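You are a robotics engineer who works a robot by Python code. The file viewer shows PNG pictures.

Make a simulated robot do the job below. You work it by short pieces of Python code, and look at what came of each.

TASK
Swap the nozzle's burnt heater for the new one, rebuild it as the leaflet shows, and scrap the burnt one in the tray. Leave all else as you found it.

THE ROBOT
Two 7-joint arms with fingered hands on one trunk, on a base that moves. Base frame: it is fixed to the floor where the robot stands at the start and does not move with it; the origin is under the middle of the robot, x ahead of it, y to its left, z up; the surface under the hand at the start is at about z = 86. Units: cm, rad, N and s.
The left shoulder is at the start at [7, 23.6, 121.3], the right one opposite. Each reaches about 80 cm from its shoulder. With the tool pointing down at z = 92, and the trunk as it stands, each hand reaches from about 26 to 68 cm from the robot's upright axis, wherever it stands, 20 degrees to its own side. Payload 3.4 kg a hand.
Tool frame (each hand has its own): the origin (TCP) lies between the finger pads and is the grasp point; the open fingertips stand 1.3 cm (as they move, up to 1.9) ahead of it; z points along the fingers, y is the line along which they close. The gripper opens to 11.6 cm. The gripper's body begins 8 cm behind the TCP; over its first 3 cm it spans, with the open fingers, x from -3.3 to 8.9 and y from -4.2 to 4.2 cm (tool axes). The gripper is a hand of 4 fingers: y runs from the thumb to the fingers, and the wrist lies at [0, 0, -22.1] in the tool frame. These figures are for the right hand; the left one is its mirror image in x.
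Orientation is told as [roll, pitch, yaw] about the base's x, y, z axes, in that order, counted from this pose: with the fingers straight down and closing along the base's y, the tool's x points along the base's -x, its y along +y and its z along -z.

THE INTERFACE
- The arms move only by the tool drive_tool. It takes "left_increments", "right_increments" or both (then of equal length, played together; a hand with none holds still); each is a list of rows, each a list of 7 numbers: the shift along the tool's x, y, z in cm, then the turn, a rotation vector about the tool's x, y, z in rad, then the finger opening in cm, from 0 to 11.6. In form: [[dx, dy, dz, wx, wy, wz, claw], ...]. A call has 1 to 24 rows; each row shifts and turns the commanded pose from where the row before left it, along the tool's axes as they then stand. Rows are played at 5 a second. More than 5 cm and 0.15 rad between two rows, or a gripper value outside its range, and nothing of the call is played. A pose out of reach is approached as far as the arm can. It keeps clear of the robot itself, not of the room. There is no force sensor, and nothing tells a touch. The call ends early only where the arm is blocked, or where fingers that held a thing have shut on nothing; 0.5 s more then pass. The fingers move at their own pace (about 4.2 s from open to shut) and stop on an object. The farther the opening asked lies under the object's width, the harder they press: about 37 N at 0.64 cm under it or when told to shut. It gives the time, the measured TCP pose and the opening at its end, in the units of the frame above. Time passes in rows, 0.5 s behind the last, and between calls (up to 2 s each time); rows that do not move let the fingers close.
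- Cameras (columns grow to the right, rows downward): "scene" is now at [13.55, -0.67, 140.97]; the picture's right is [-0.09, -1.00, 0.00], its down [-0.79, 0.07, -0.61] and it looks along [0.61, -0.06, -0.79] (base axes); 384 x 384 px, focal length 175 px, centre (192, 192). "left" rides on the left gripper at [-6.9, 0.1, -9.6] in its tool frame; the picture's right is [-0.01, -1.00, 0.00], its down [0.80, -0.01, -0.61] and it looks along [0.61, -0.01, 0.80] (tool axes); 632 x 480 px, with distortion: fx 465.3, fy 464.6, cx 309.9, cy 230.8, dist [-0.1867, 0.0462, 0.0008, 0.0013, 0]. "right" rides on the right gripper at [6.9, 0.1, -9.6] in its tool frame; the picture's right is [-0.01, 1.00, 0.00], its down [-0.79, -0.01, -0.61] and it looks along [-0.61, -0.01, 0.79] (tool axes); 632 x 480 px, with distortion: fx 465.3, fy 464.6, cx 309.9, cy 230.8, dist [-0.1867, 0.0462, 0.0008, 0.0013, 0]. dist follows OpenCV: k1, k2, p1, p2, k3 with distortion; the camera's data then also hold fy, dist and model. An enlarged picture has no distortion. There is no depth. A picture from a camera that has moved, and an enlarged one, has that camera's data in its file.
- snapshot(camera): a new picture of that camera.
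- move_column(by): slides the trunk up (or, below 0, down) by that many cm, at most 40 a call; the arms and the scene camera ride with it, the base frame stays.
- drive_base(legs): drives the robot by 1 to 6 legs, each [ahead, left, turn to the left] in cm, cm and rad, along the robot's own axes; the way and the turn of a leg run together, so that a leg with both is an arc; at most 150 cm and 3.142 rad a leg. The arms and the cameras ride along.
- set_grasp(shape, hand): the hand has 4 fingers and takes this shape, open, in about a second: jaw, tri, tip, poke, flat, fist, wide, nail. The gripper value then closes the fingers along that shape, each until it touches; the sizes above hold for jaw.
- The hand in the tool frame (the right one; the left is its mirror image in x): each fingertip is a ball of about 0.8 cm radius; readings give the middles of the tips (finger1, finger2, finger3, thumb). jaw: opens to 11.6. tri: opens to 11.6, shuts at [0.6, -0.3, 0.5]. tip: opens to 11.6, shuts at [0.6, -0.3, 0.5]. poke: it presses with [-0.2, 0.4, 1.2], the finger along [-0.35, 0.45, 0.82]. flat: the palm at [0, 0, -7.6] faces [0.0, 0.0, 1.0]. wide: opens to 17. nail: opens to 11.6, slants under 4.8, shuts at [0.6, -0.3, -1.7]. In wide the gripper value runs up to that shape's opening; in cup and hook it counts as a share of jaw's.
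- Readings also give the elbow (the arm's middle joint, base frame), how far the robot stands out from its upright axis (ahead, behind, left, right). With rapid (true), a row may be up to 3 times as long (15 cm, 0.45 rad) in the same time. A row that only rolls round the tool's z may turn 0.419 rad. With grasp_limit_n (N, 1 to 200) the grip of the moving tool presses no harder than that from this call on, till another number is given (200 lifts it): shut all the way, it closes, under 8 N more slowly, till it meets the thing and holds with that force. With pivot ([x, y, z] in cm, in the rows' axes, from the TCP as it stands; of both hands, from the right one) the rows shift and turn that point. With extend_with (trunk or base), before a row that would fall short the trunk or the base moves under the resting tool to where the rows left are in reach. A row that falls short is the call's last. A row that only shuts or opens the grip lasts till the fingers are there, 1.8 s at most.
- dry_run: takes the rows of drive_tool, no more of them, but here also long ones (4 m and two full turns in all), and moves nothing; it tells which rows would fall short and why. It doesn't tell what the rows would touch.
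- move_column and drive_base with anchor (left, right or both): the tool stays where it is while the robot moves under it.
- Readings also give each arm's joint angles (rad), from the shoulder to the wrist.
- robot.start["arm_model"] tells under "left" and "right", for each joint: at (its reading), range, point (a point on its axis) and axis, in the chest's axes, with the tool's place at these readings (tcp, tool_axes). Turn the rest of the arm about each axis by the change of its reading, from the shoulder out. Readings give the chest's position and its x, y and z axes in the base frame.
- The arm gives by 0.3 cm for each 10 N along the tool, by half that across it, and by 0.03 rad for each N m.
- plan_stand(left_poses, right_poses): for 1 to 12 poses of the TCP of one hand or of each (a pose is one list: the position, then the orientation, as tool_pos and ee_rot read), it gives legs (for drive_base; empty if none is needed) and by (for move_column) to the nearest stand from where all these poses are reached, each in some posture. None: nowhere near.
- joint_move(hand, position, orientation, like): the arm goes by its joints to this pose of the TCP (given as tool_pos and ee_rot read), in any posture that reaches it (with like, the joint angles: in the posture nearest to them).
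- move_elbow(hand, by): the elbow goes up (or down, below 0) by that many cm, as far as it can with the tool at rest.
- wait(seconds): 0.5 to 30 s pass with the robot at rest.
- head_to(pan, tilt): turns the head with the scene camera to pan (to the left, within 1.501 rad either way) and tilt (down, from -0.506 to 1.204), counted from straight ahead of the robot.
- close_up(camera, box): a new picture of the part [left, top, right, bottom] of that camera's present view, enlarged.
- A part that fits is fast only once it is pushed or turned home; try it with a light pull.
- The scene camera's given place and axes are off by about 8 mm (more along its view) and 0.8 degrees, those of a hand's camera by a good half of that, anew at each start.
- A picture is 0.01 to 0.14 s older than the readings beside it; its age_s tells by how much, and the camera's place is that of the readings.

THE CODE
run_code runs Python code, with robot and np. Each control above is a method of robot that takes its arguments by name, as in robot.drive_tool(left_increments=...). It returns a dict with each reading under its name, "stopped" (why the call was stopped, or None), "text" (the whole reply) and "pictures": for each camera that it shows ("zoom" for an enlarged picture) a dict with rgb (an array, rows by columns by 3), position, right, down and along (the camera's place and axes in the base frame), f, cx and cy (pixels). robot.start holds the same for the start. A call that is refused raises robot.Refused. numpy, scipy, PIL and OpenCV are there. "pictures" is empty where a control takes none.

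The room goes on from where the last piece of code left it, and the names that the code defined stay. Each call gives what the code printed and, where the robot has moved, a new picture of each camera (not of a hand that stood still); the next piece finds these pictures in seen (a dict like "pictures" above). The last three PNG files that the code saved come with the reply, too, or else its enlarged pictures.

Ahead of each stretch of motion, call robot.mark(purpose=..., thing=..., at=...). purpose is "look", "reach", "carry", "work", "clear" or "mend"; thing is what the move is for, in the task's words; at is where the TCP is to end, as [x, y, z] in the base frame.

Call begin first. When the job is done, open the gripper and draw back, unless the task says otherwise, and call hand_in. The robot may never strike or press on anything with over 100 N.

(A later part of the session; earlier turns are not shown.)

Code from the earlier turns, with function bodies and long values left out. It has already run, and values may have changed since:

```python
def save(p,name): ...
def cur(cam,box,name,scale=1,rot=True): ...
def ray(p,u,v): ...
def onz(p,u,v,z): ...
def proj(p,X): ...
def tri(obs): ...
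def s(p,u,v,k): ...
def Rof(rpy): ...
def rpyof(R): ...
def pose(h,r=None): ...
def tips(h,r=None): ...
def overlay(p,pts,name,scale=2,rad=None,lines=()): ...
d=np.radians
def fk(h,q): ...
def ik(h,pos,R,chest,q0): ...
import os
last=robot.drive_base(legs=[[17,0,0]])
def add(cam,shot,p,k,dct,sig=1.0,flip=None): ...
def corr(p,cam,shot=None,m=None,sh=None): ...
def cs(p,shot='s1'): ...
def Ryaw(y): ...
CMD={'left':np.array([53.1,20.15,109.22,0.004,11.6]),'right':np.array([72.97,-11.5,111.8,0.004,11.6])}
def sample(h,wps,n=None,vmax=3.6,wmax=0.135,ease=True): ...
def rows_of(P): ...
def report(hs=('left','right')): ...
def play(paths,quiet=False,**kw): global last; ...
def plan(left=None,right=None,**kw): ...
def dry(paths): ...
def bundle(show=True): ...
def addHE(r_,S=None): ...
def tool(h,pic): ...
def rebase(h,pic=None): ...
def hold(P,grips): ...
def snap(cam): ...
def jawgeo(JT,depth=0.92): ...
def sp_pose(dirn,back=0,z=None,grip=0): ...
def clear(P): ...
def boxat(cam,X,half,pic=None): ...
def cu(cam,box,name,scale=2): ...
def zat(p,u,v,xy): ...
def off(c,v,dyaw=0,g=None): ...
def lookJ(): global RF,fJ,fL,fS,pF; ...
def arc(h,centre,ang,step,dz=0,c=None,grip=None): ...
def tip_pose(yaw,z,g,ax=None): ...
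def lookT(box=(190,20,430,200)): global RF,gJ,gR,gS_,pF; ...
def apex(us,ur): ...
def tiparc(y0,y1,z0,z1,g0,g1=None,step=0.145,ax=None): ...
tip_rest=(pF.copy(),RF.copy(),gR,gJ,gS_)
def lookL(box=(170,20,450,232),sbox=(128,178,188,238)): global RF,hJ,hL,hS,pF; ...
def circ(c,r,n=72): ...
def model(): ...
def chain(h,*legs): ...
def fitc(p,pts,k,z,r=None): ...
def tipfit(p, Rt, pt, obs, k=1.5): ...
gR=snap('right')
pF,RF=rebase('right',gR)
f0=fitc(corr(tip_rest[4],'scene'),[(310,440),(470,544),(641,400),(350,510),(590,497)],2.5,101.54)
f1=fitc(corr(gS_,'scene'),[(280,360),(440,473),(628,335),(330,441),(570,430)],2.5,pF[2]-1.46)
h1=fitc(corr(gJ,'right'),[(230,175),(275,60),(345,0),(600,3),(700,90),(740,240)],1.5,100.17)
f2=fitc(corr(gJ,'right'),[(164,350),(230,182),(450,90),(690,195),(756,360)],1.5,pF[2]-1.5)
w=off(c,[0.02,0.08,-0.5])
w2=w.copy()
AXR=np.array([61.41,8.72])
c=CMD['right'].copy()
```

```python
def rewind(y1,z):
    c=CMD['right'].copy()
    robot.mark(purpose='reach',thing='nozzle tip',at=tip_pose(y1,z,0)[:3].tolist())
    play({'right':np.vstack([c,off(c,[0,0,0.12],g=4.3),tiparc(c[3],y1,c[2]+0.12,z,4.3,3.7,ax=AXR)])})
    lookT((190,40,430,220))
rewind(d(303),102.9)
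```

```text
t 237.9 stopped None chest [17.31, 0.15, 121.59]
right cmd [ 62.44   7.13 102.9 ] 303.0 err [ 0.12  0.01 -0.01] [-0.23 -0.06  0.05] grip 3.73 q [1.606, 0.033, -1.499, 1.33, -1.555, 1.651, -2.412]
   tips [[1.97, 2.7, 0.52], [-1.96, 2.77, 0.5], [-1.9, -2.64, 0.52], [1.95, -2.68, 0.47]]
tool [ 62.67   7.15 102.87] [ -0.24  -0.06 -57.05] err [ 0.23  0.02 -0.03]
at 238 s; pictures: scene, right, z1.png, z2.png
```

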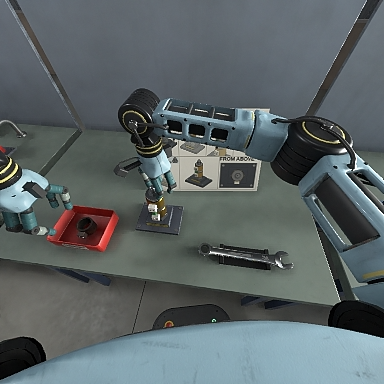

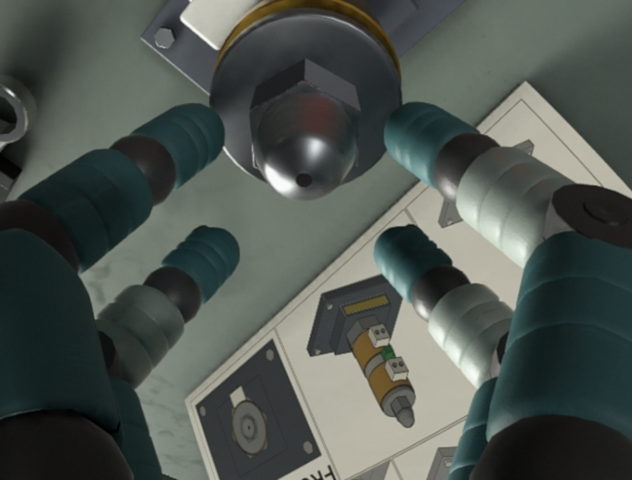

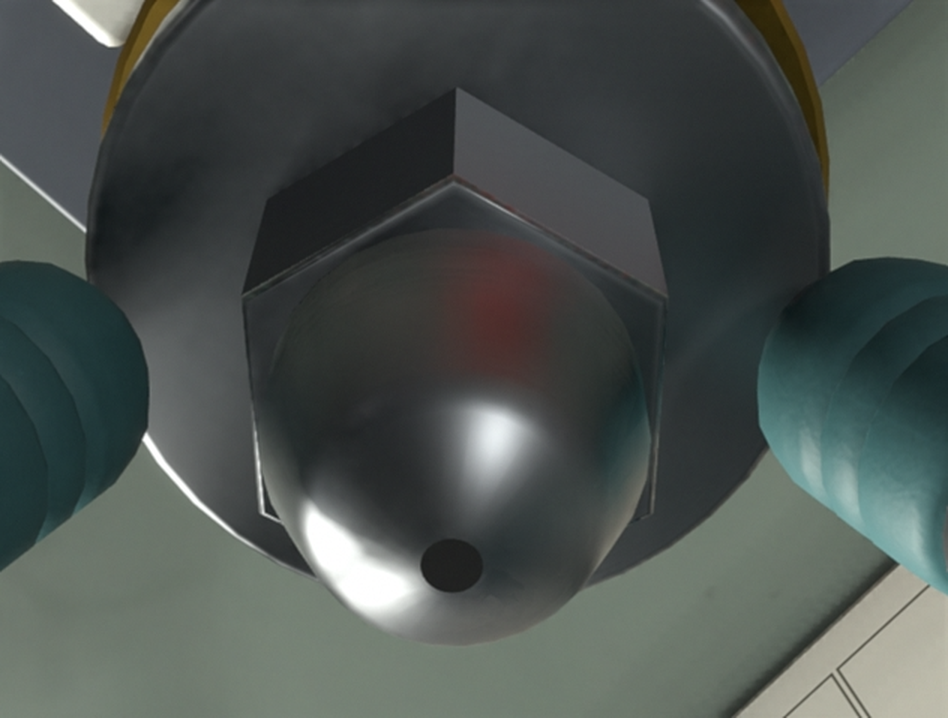

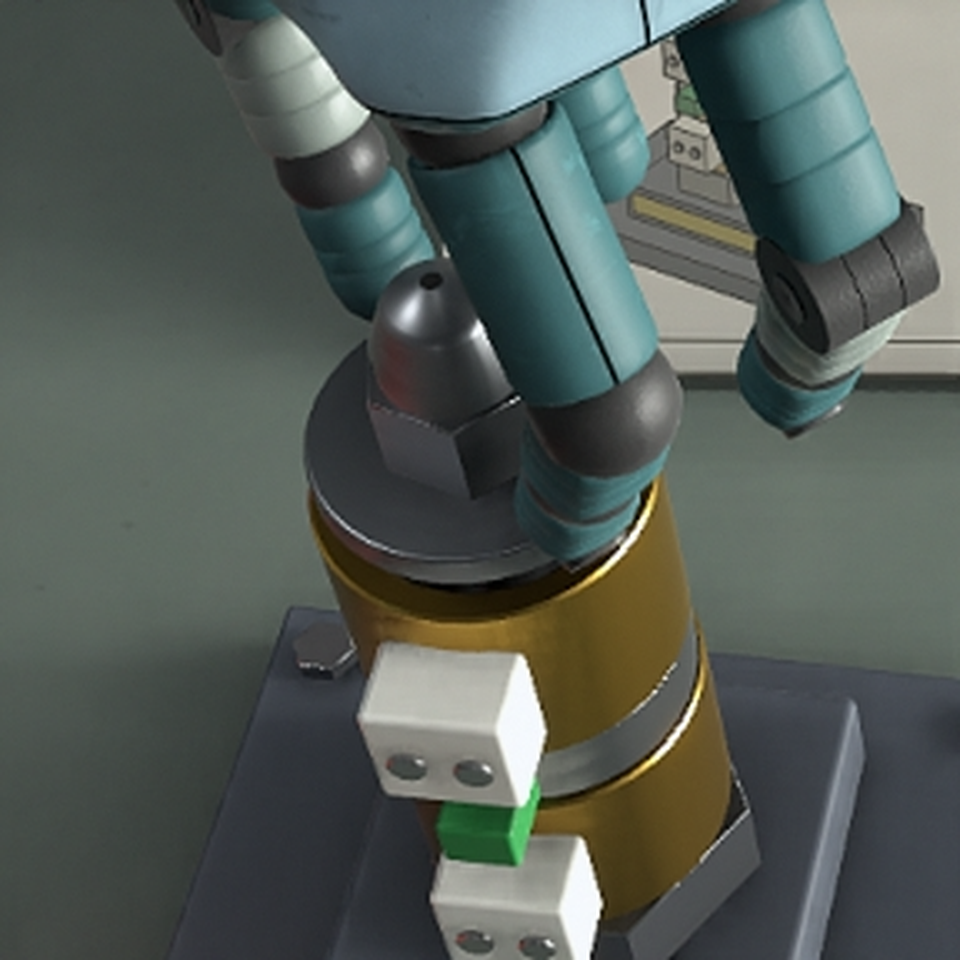

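```python
def screw(y1,z0,g=1.3):
    rebase('right',gR);c=CMD['right'].copy()
    c1=tip_pose(c[3],z0,3.3,AXR);z1_=z0-0.25*(c[3]-y1)/(2*np.pi)-0.05
    robot.mark(purpose='work',thing='nozzle tip',at=tip_pose(y1,z1_,0)[:3].tolist())
    play({'right':np.vstack([c,c1,off(c1,0,g=g),tiparc(c[3],y1,z0,z1_,g,ax=AXR)])})
    lookT((190,40,430,220))
screw(d(2),102.92);os.replace('z2.png','z3.png')
assert 1.6<last['right_grip_width']<2.2 and abs(pF[2]-CMD['right'][2])<0.3
rewind(d(303),102.72)
screw(d(2),102.71)
```

```text
t 247.2 stopped None chest [17.48, 0.43, 121.44]
right cmd [ 63.31   8.79 102.66] 2.0 err [ 0.02  0.02 -0.06] [ 0.23  0.11 -0.91] grip 2.18 q [1.639, -0.031, -1.541, 1.236, -1.517, 1.613, 2.824]
   tips [[1.91, 1.73, 0.27], [-1.9, 0.47, -0.14], [-1.91, -0.52, -0.16], [1.85, -1.55, 0.17]]
tool [ 63.46   8.76 102.67] [0.22 0.08 1.03] err [ 0.15 -0.03  0.01]
t 256.0 stopped None chest [17.25, 0.19, 121.38]
right cmd [ 62.44   7.13 102.72] 303.0 err [ 0.01 -0.07  0.04] [-0.11 -0.06 -0.07] grip 3.72 q [1.609, 0.04, -1.503, 1.346, -1.55, 1.646, -2.403]
   tips [[1.89, 2.68, 0.55], [-1.9, 2.62, 0.47], [-1.9, -2.67, 0.51], [1.89, -2.72, 0.5]]
tool [ 62.39   7.15 102.68] [ -0.02   0.1  -57.06] err [-0.06  0.02 -0.04]
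t 265.7 stopped None chest [17.43, 0.23, 120.93]
right cmd [ 63.31   8.79 102.45] 2.0 err [ 0.13 -0.13 -0.02] [-0.23  0.06 -0.57] grip 1.84 q [1.644, -0.038, -1.543, 1.22, -1.51, 1.618, 2.81]
   tips [[1.87, 1.8, 0.29], [-1.89, 0.47, -0.03], [-1.87, -0.53, 0.09], [1.95, -1.45, 0.32]]
tool [ 63.46   8.73 102.39] [-0.08  0.08  1.35] err [ 0.15 -0.06 -0.06]
at 266 s; pictures: scene, right, z3.png, z1.png, z2.png
```

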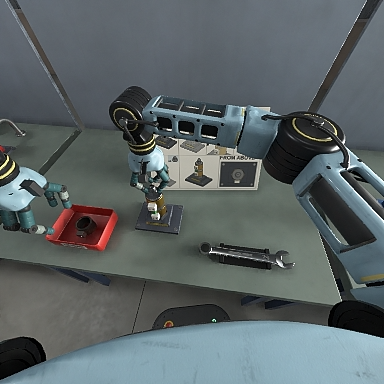

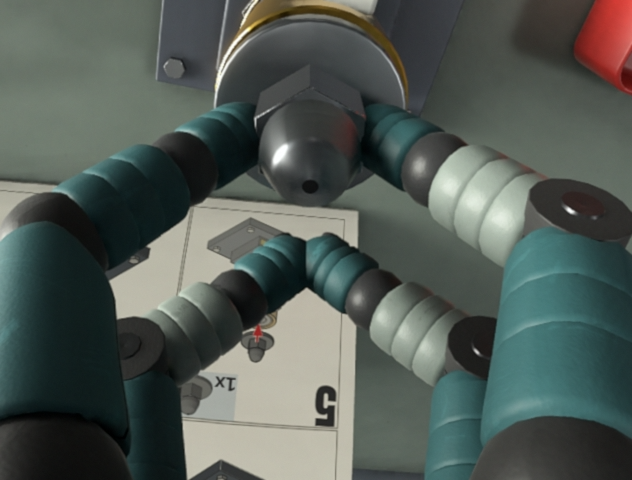

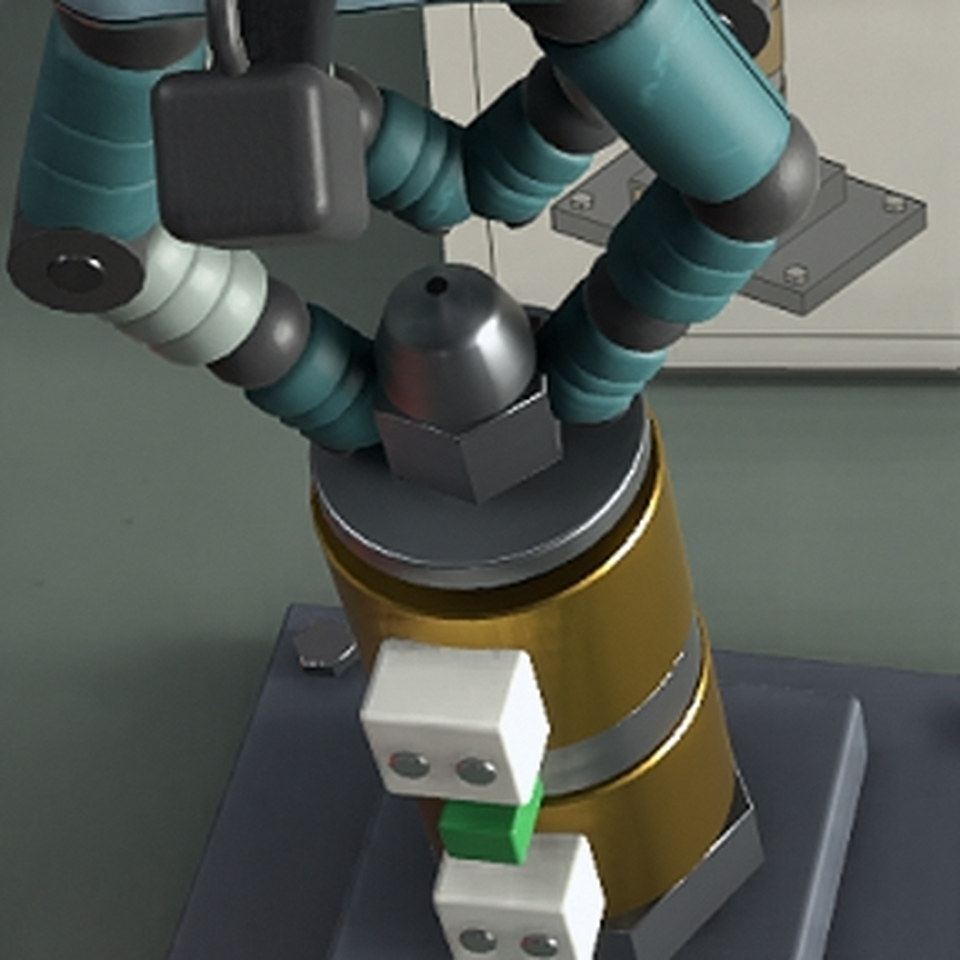

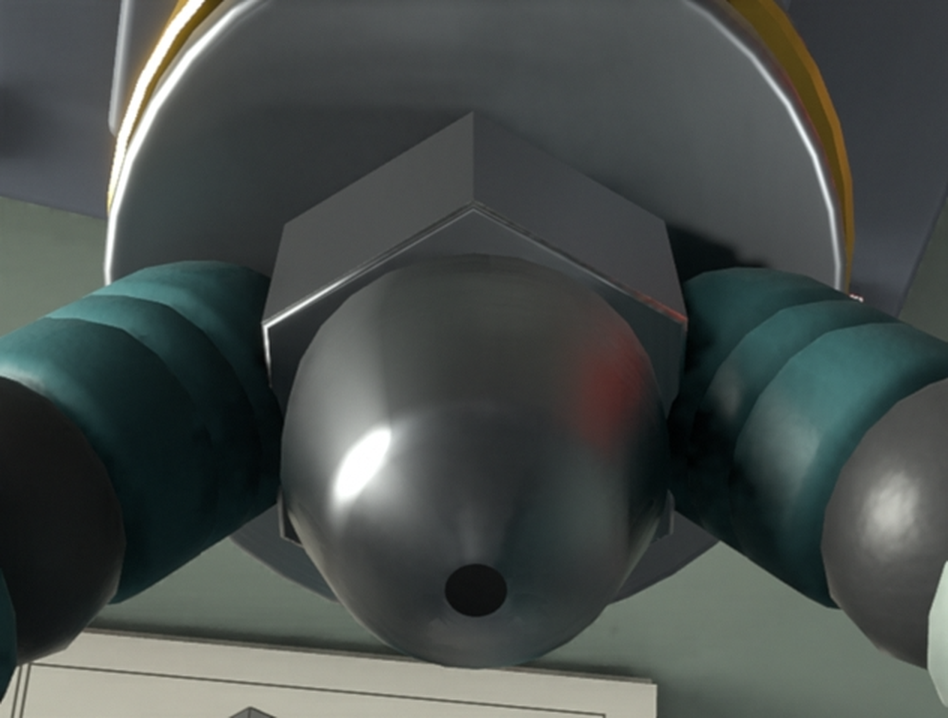

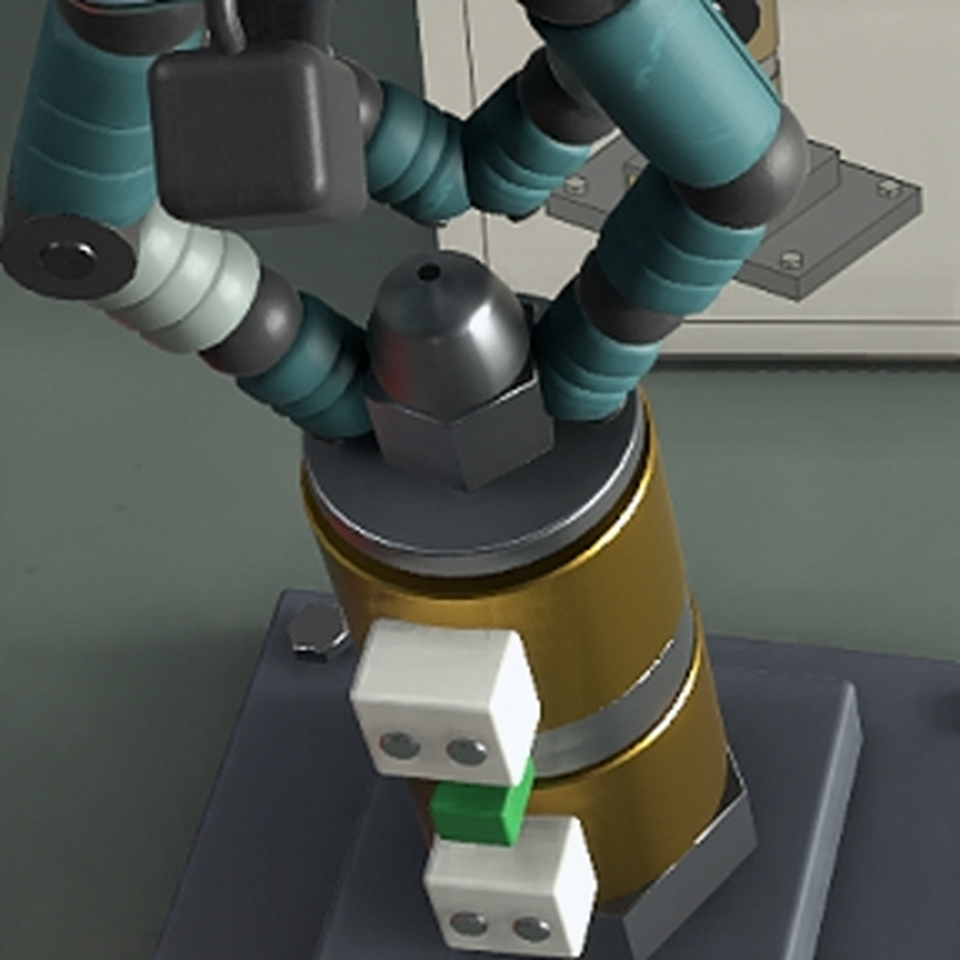

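```python
rewind(d(303),102.52)
screw(d(2),102.5);os.replace('z2.png','z3.png')
assert 1.6<last['right_grip_width']<2.25 and abs(pF[2]-CMD['right'][2])<0.3
rewind(d(303),102.33)
```

```text
t 274.4 stopped None chest [17.44, 0.23, 120.93]
right cmd [ 62.44   7.13 102.52] 303.0 err [-0.08 -0.08  0.08] [ 0.06  0.11 -0.18] grip 3.65 q [1.613, 0.04, -1.497, 1.344, -1.548, 1.649, -2.403]
   tips [[1.94, 2.66, 0.46], [-1.91, 2.77, 0.49], [-1.85, -2.73, 0.55], [1.91, -2.74, 0.56]]
tool [ 62.41   7.01 102.73] [  0.02   0.03 -57.05] err [-0.04 -0.12  0.21]
t 283.6 stopped None chest [17.41, 0.26, 121.02]
right cmd [ 63.31   8.79 102.24] 2.0 err [ 0.05 -0.02 -0.18] [ 0.    0.4  -0.62] grip 2.25 q [1.637, -0.047, -1.548, 1.206, -1.511, 1.614, 2.805]
   tips [[1.9, 1.76, 0.31], [-1.89, 0.38, -0.12], [-1.9, -0.53, -0.13], [1.79, -1.6, 0.26]]
tool [ 63.39   8.87 101.97] [-0.22  0.39  1.39] err [ 0.08  0.09 -0.27]
Traceback (most recent call last):
  File "code74", line 3, in <module>
    assert 1.6<last['right_grip_width']<2.25 and abs(pF[2]-CMD['right'][2])<0.3
           ^^^^^^^^^^^^^^^^^^^^^^^^^^^^^^^^^^^^^^^^^^^^^^^^^^^^^^^^^^^^^^^^^^^^
AssertionError
at 284 s; pictures: scene, right, z1.png, z3.png
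```

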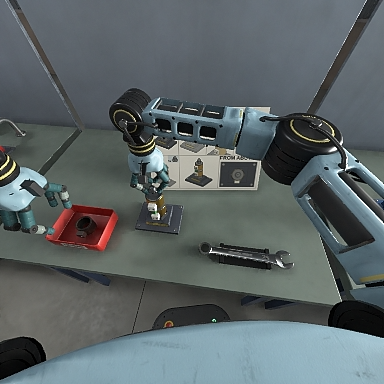

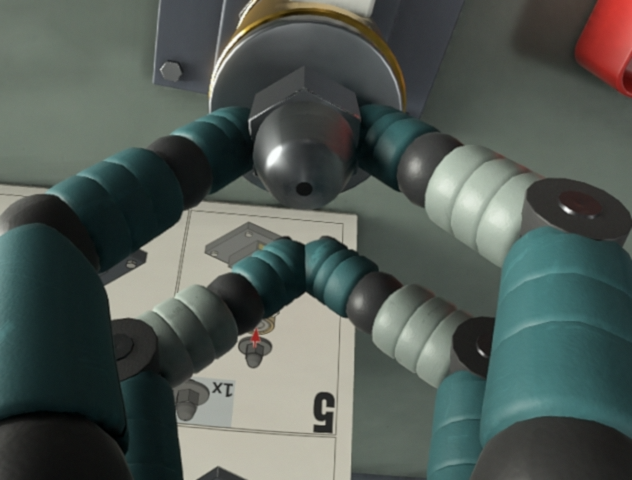

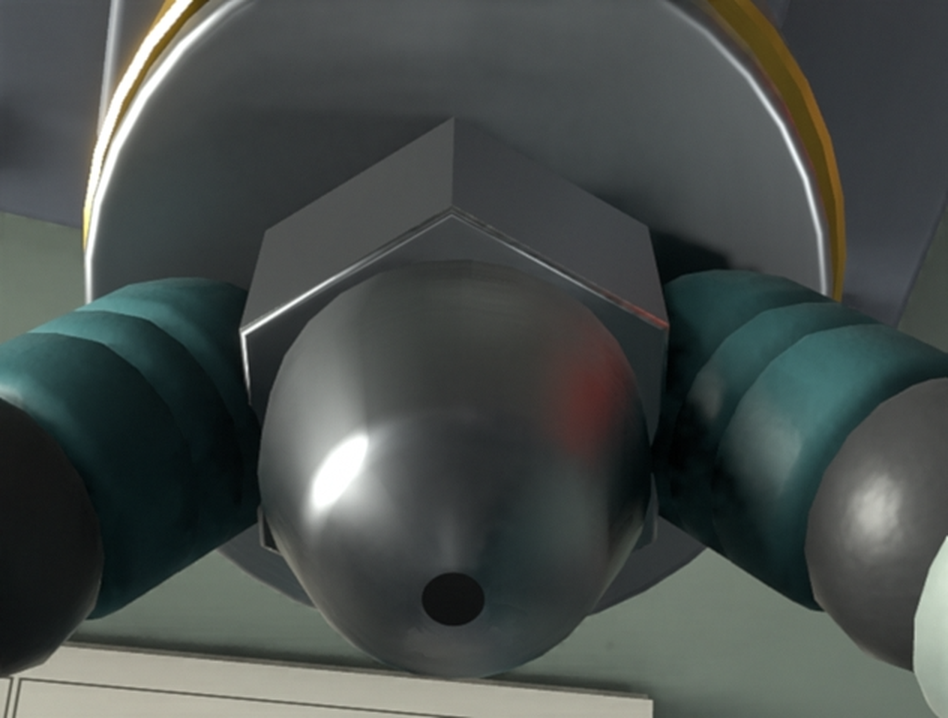

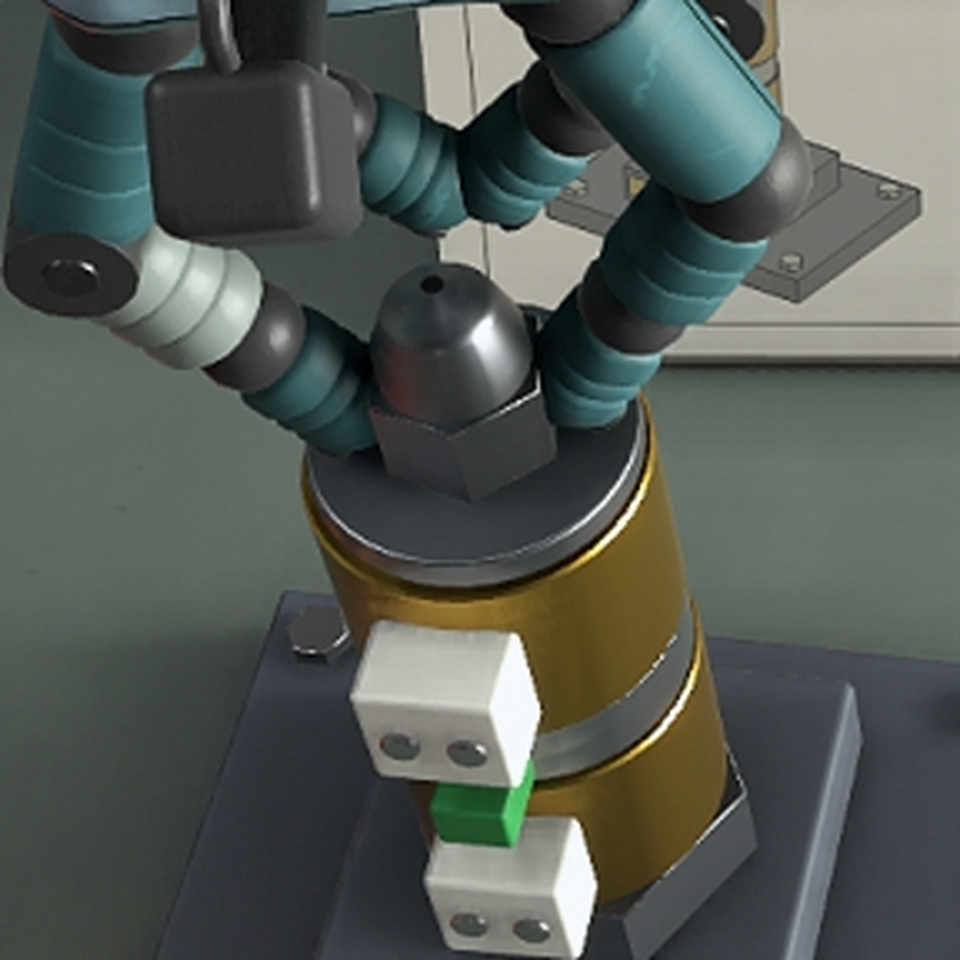

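```python
rebase('right',gR)
rewind(d(303),102.33)
rebase('right',gR);c=CMD['right'].copy()
c1=tip_pose(c[3],102.35,3.3,AXR)
robot.mark(purpose='work',thing='nozzle tip',at=tip_pose(d(80),102.2,0)[:3].tolist())
play({'right':np.vstack([c,c1,off(c1,0,g=1.3),tiparc(c[3],d(140),102.35,102.23,1.3,ax=AXR)])})
lookT((190,40,430,220))
```

```text
t 292.2 stopped None chest [17.46, 0.29, 121.02]
right cmd [ 62.44   7.13 102.33] 303.0 err [ 0.07 -0.09  0.02] [-0.4   0.29 -0.24] grip 3.74 q [1.607, 0.038, -1.504, 1.337, -1.546, 1.644, -2.409]
   tips [[1.91, 2.71, 0.47], [-1.88, 2.72, 0.51], [-1.89, -2.63, 0.5], [1.76, -2.72, 0.45]]
tool [ 62.52   7.15 102.18] [ -0.25   0.22 -57.21] err [ 0.08  0.02 -0.15]
t 297.6 stopped None chest [17.5, 0.34, 121.18]
right cmd [ 59.95   9.94 102.23] 140.0 err [0.02 0.11 0.1 ] [ 0.06  0.11 -0.03] grip 2.16 q [1.623, -0.037, -1.524, 1.349, -1.532, 1.627, 0.518]
   tips [[1.86, 1.64, 0.27], [-1.92, 0.5, -0.18], [-1.88, -0.42, -0.08], [1.8, -1.69, 0.25]]
tool [ 60.06  10.1  102.23] [  0.11   0.14 140.02] err [0.11 0.16 0.  ]
at 298 s; pictures: scene, right, z1.png, z2.png
```

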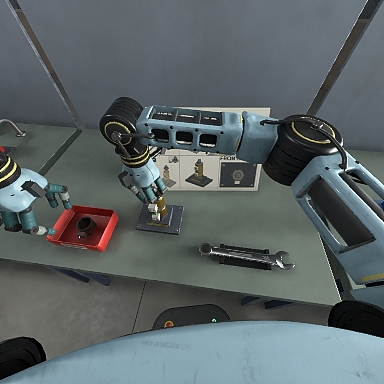

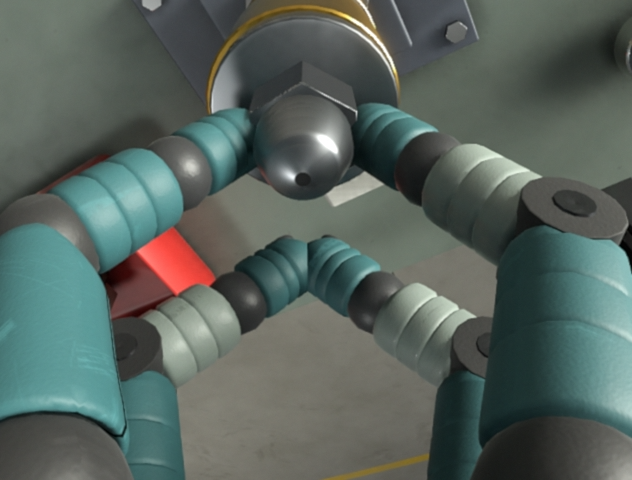

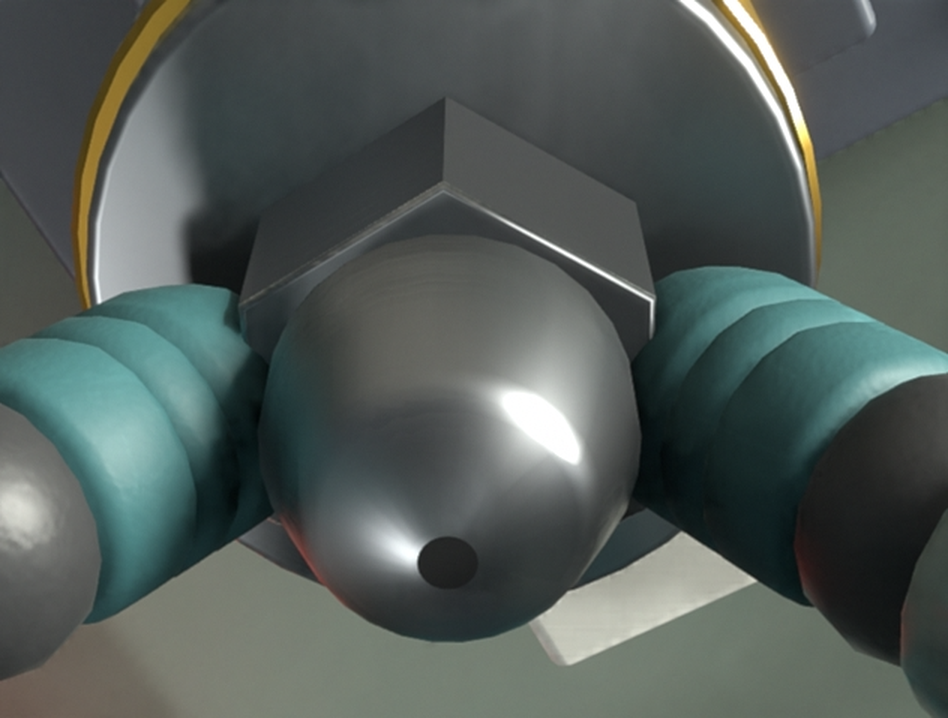

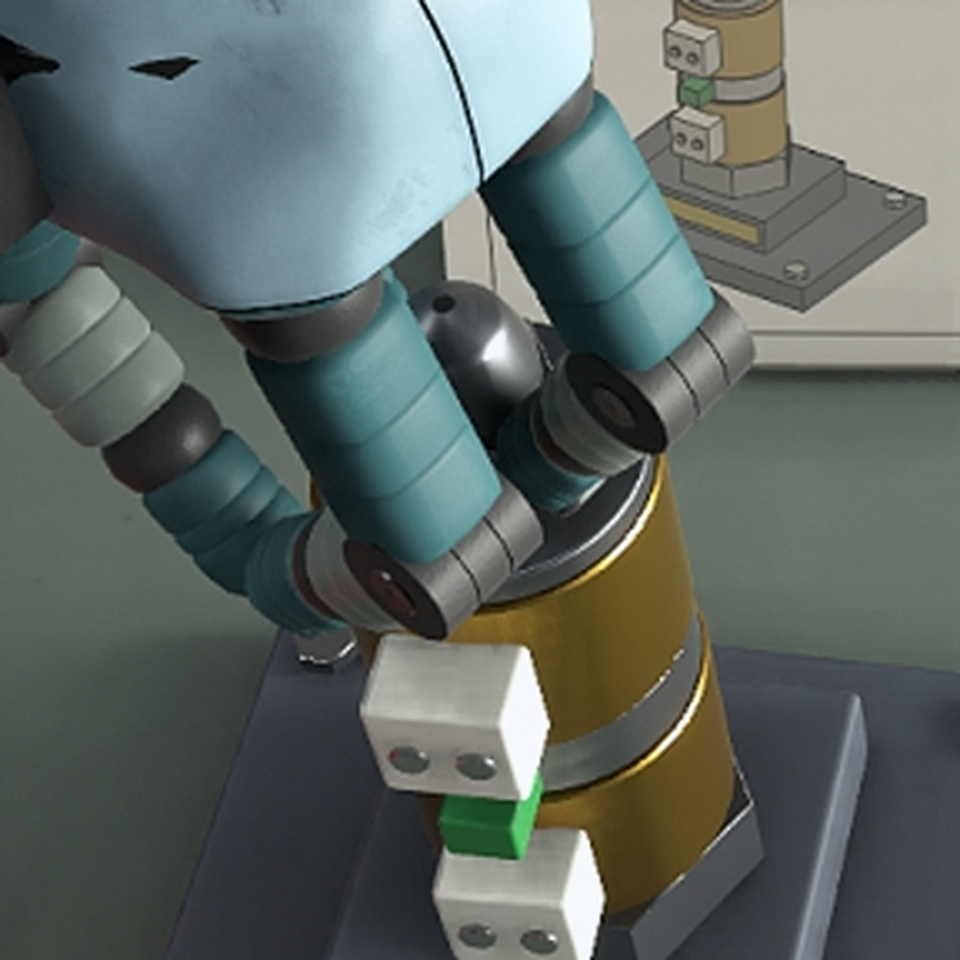

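```python
def more(y1):
    c=CMD['right'].copy()
    play({'right':np.vstack([c,tiparc(c[3],y1,c[2],c[2]-0.25*(c[3]-y1)/2/np.pi,1.3,step=0.11,ax=AXR)])})
    lookT((190,40,430,220))
more(d(95))
```

```text
t 299.7 stopped None chest [17.54, 0.33, 121.17]
right cmd [ 61.24  10.61 102.2 ] 95.0 err [ 0.06 -0.05  0.03] [ 0.11 -0.11 -0.06] grip 2.16 q [1.63, -0.075, -1.532, 1.258, -1.524, 1.618, 1.253]
   tips [[1.86, 1.64, 0.27], [-1.92, 0.5, -0.18], [-1.88, -0.42, -0.08], [1.8, -1.69, 0.25]]
tool [ 61.31  10.68 102.25] [ 0.09 -0.07 94.92] err [0.07 0.07 0.05]
at 300 s; pictures: scene, right, z1.png, z2.png
```

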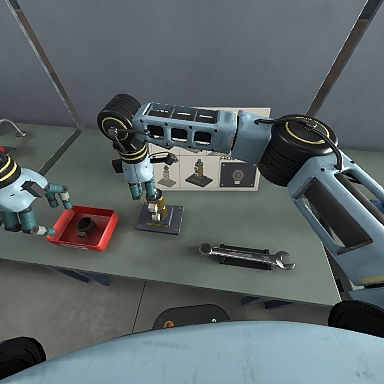

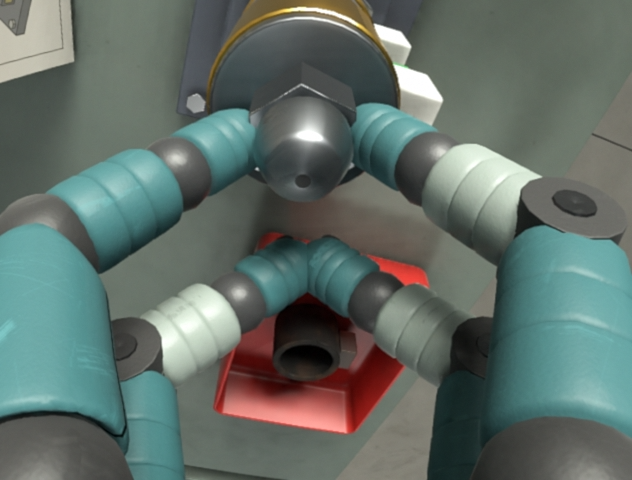

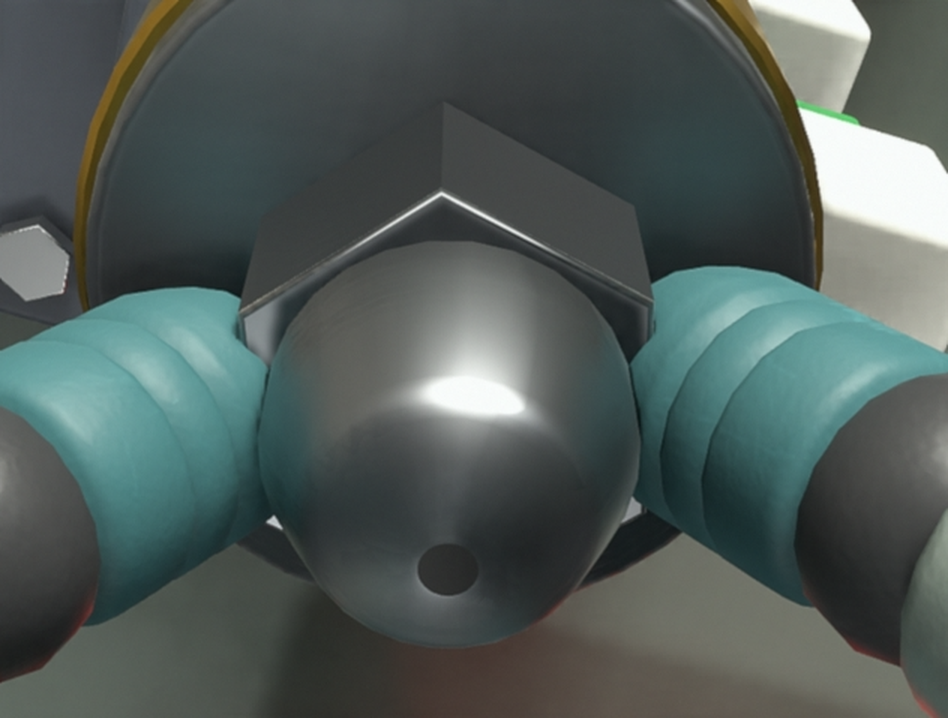

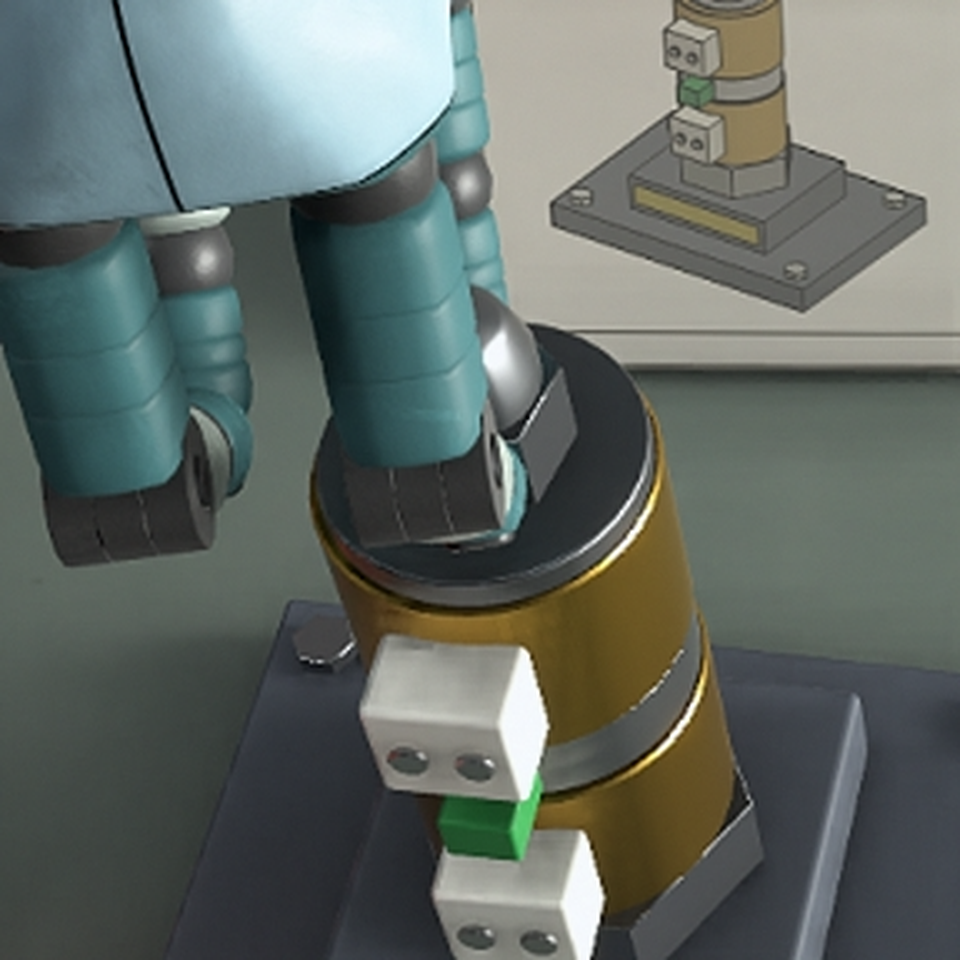

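```python
more(d(70))
```

```text
t 301.2 stopped None chest [17.55, 0.35, 121.16]
right cmd [ 62.06  10.51 102.18] 70.0 err [0.01 0.05 0.12] [ 0.34  0.   -0.1 ] grip 2.16 q [1.635, -0.082, -1.539, 1.22, -1.518, 1.614, 1.66]
   tips [[1.86, 1.64, 0.27], [-1.92, 0.5, -0.18], [-1.88, -0.42, -0.08], [1.78, -1.56, 0.33]]
tool [ 62.22  10.59 102.36] [ 0.3   0.02 69.79] err [0.16 0.09 0.18]
at 301 s; pictures: scene, right, z1.png, z2.png
```

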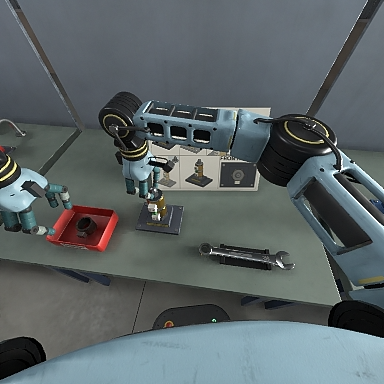

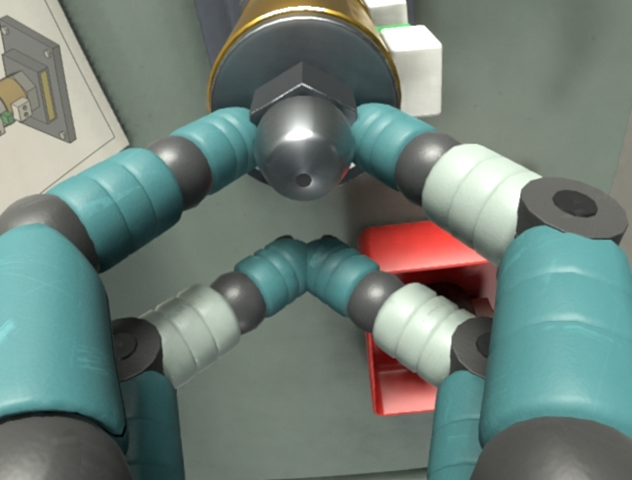

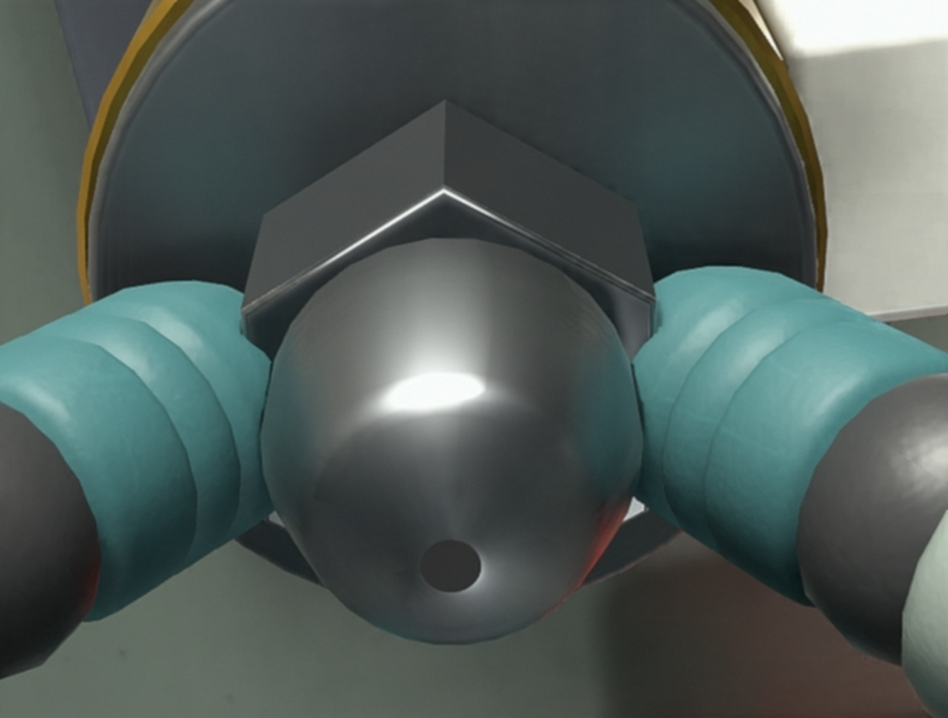

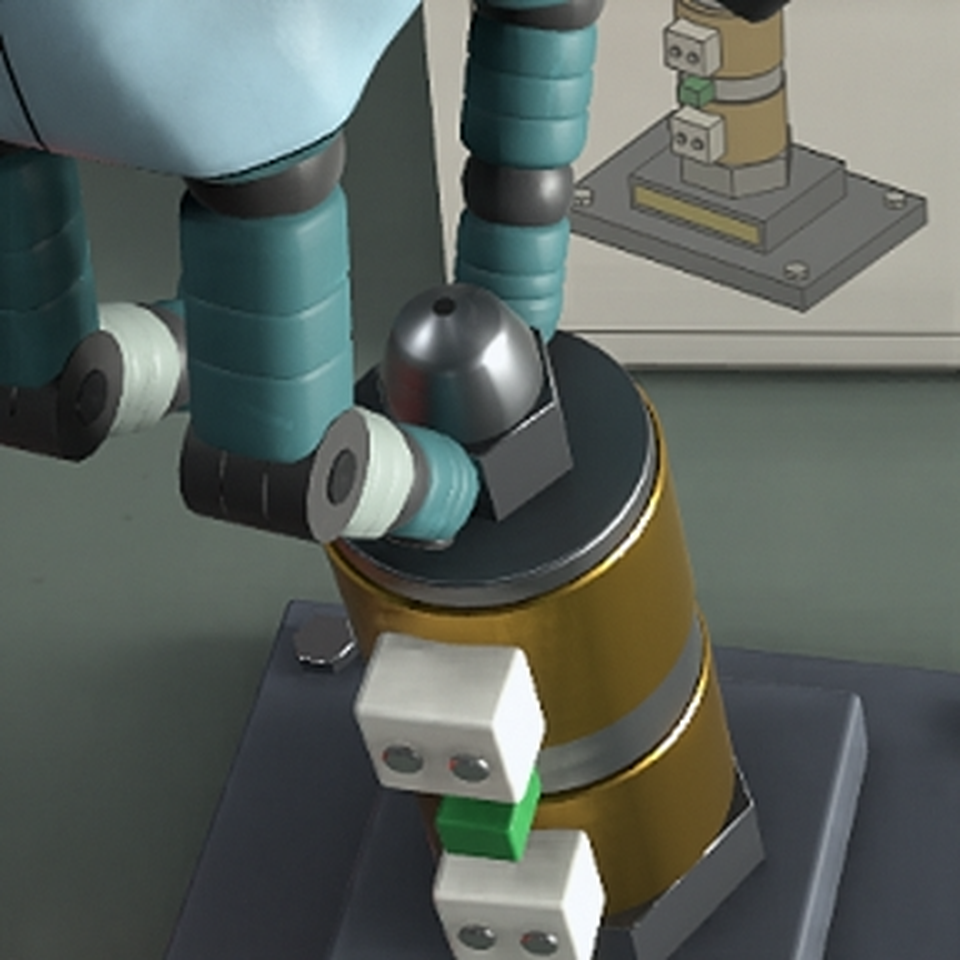

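```python
c=CMD['right'].copy()
play({'right':np.vstack([c,tiparc(c[3],d(66),c[2],c[2]+0.25,1.3,step=0.11,ax=AXR),tiparc(d(66),d(55),c[2]+0.25,c[2]+0.25,1.3,step=0.11,ax=AXR)])})
lookT((190,40,430,220))
```

```text
t 302.4 stopped None chest [17.56, 0.44, 121.16]
right cmd [ 62.5   10.28 102.43] 55.0 err [-0.03  0.03 -0.18] [ 0.06 -0.17  0.23] grip 2.15 q [1.618, -0.075, -1.518, 1.218, -1.546, 1.625, 1.906]
   tips [[1.86, 1.64, 0.27], [-1.92, 0.5, -0.18], [-1.88, -0.42, -0.08], [1.78, -1.56, 0.33]]
tool [ 62.55  10.4  102.3 ] [-0.01 -0.15 55.25] err [ 0.05  0.12 -0.13]
at 302 s; pictures: scene, right, z1.png, z2.png
```

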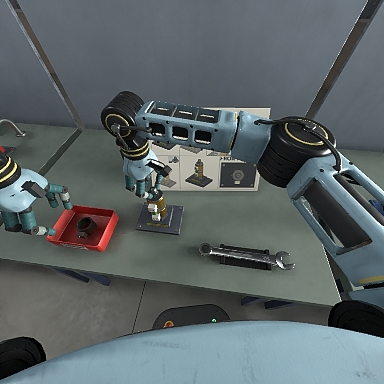

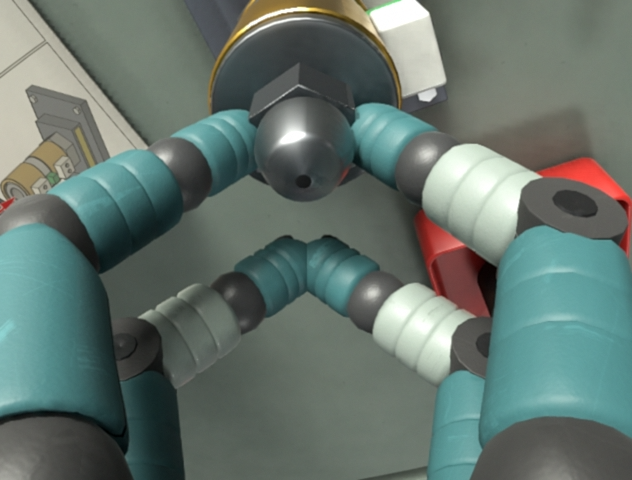

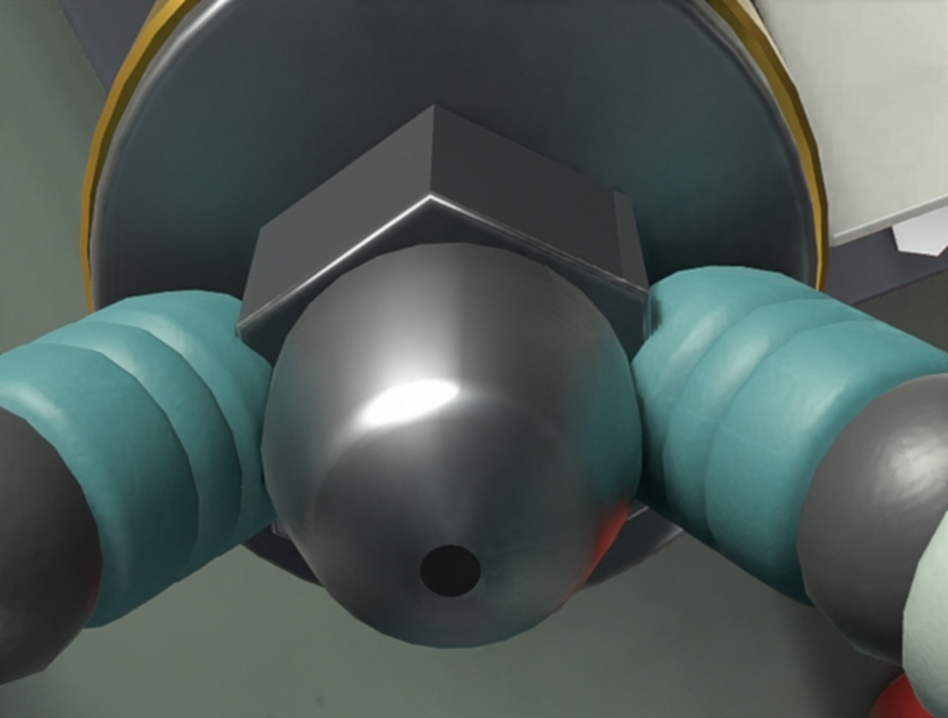

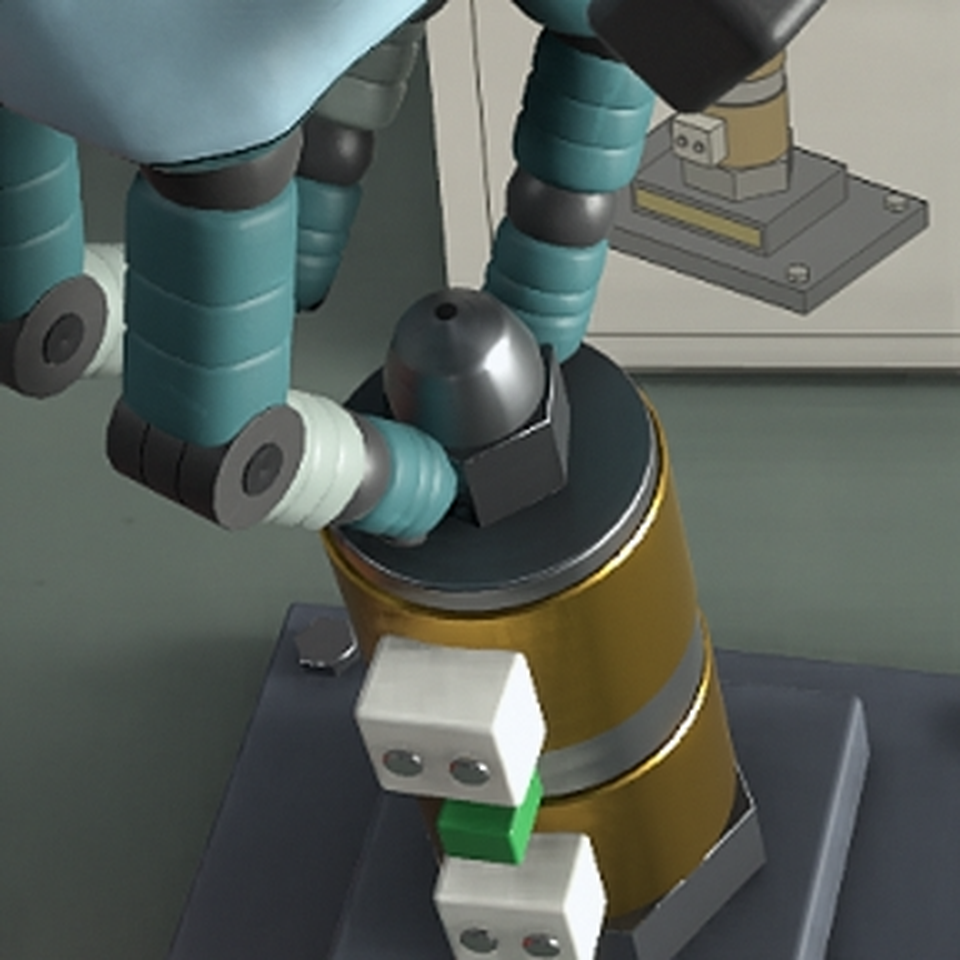

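```python
c=CMD['right'].copy()
parkR=np.array([62,-30,111,d(5),11.6])
robot.mark(purpose='clear',thing='nozzle tip',at=parkR[:3].tolist())
play({'right':np.vstack([c,off(c,0,g=4.3)])})
lookT((190,40,430,220));seat_pic=(pF.copy(),RF.copy(),gR,gJ,gS_)
play(chain('right',([off(c,[0,-0.2,4.3],g=4.6),parkR],3.2)))
t3=cu('scene',(130,172,178,220),'z2.png',2.5)
t4=cu('scene',(190,215,300,300),'z3.png',2.5)
```

```text
t 303.6 stopped None chest [17.4, 0.3, 121.35]
right cmd [ 62.5   10.28 102.43] 55.0 err [-0.21 -0.18 -0.09] [ 0.06  0.06 -0.17] grip 4.28 q [1.618, -0.077, -1.518, 1.213, -1.543, 1.63, 1.911]
   tips [[1.9, 2.91, 0.45], [-1.95, 2.74, 0.37], [-1.94, -2.79, 0.5], [1.9, -2.92, 0.44]]
tool [ 62.4   10.17 102.4 ] [ 0.11  0.08 54.78] err [-0.1  -0.1  -0.03]
t 309.0 stopped None chest [17.29, 0.02, 121.34]
right cmd [ 62. -30. 111.] 5.0 err [-0.26 -0.12  0.06] [ 0.11  0.11 -0.3 ] grip 11.44 q [1.716, 1.141, -1.374, 1.833, -1.421, 1.868, 2.213]
   tips [[1.95, 6.56, 0.38], [-1.91, 6.6, 0.43], [-1.95, -6.59, 0.41], [1.89, -6.63, 0.36]]
at 309 s; pictures: scene, right, z1.png, z2.png, z3.png
```

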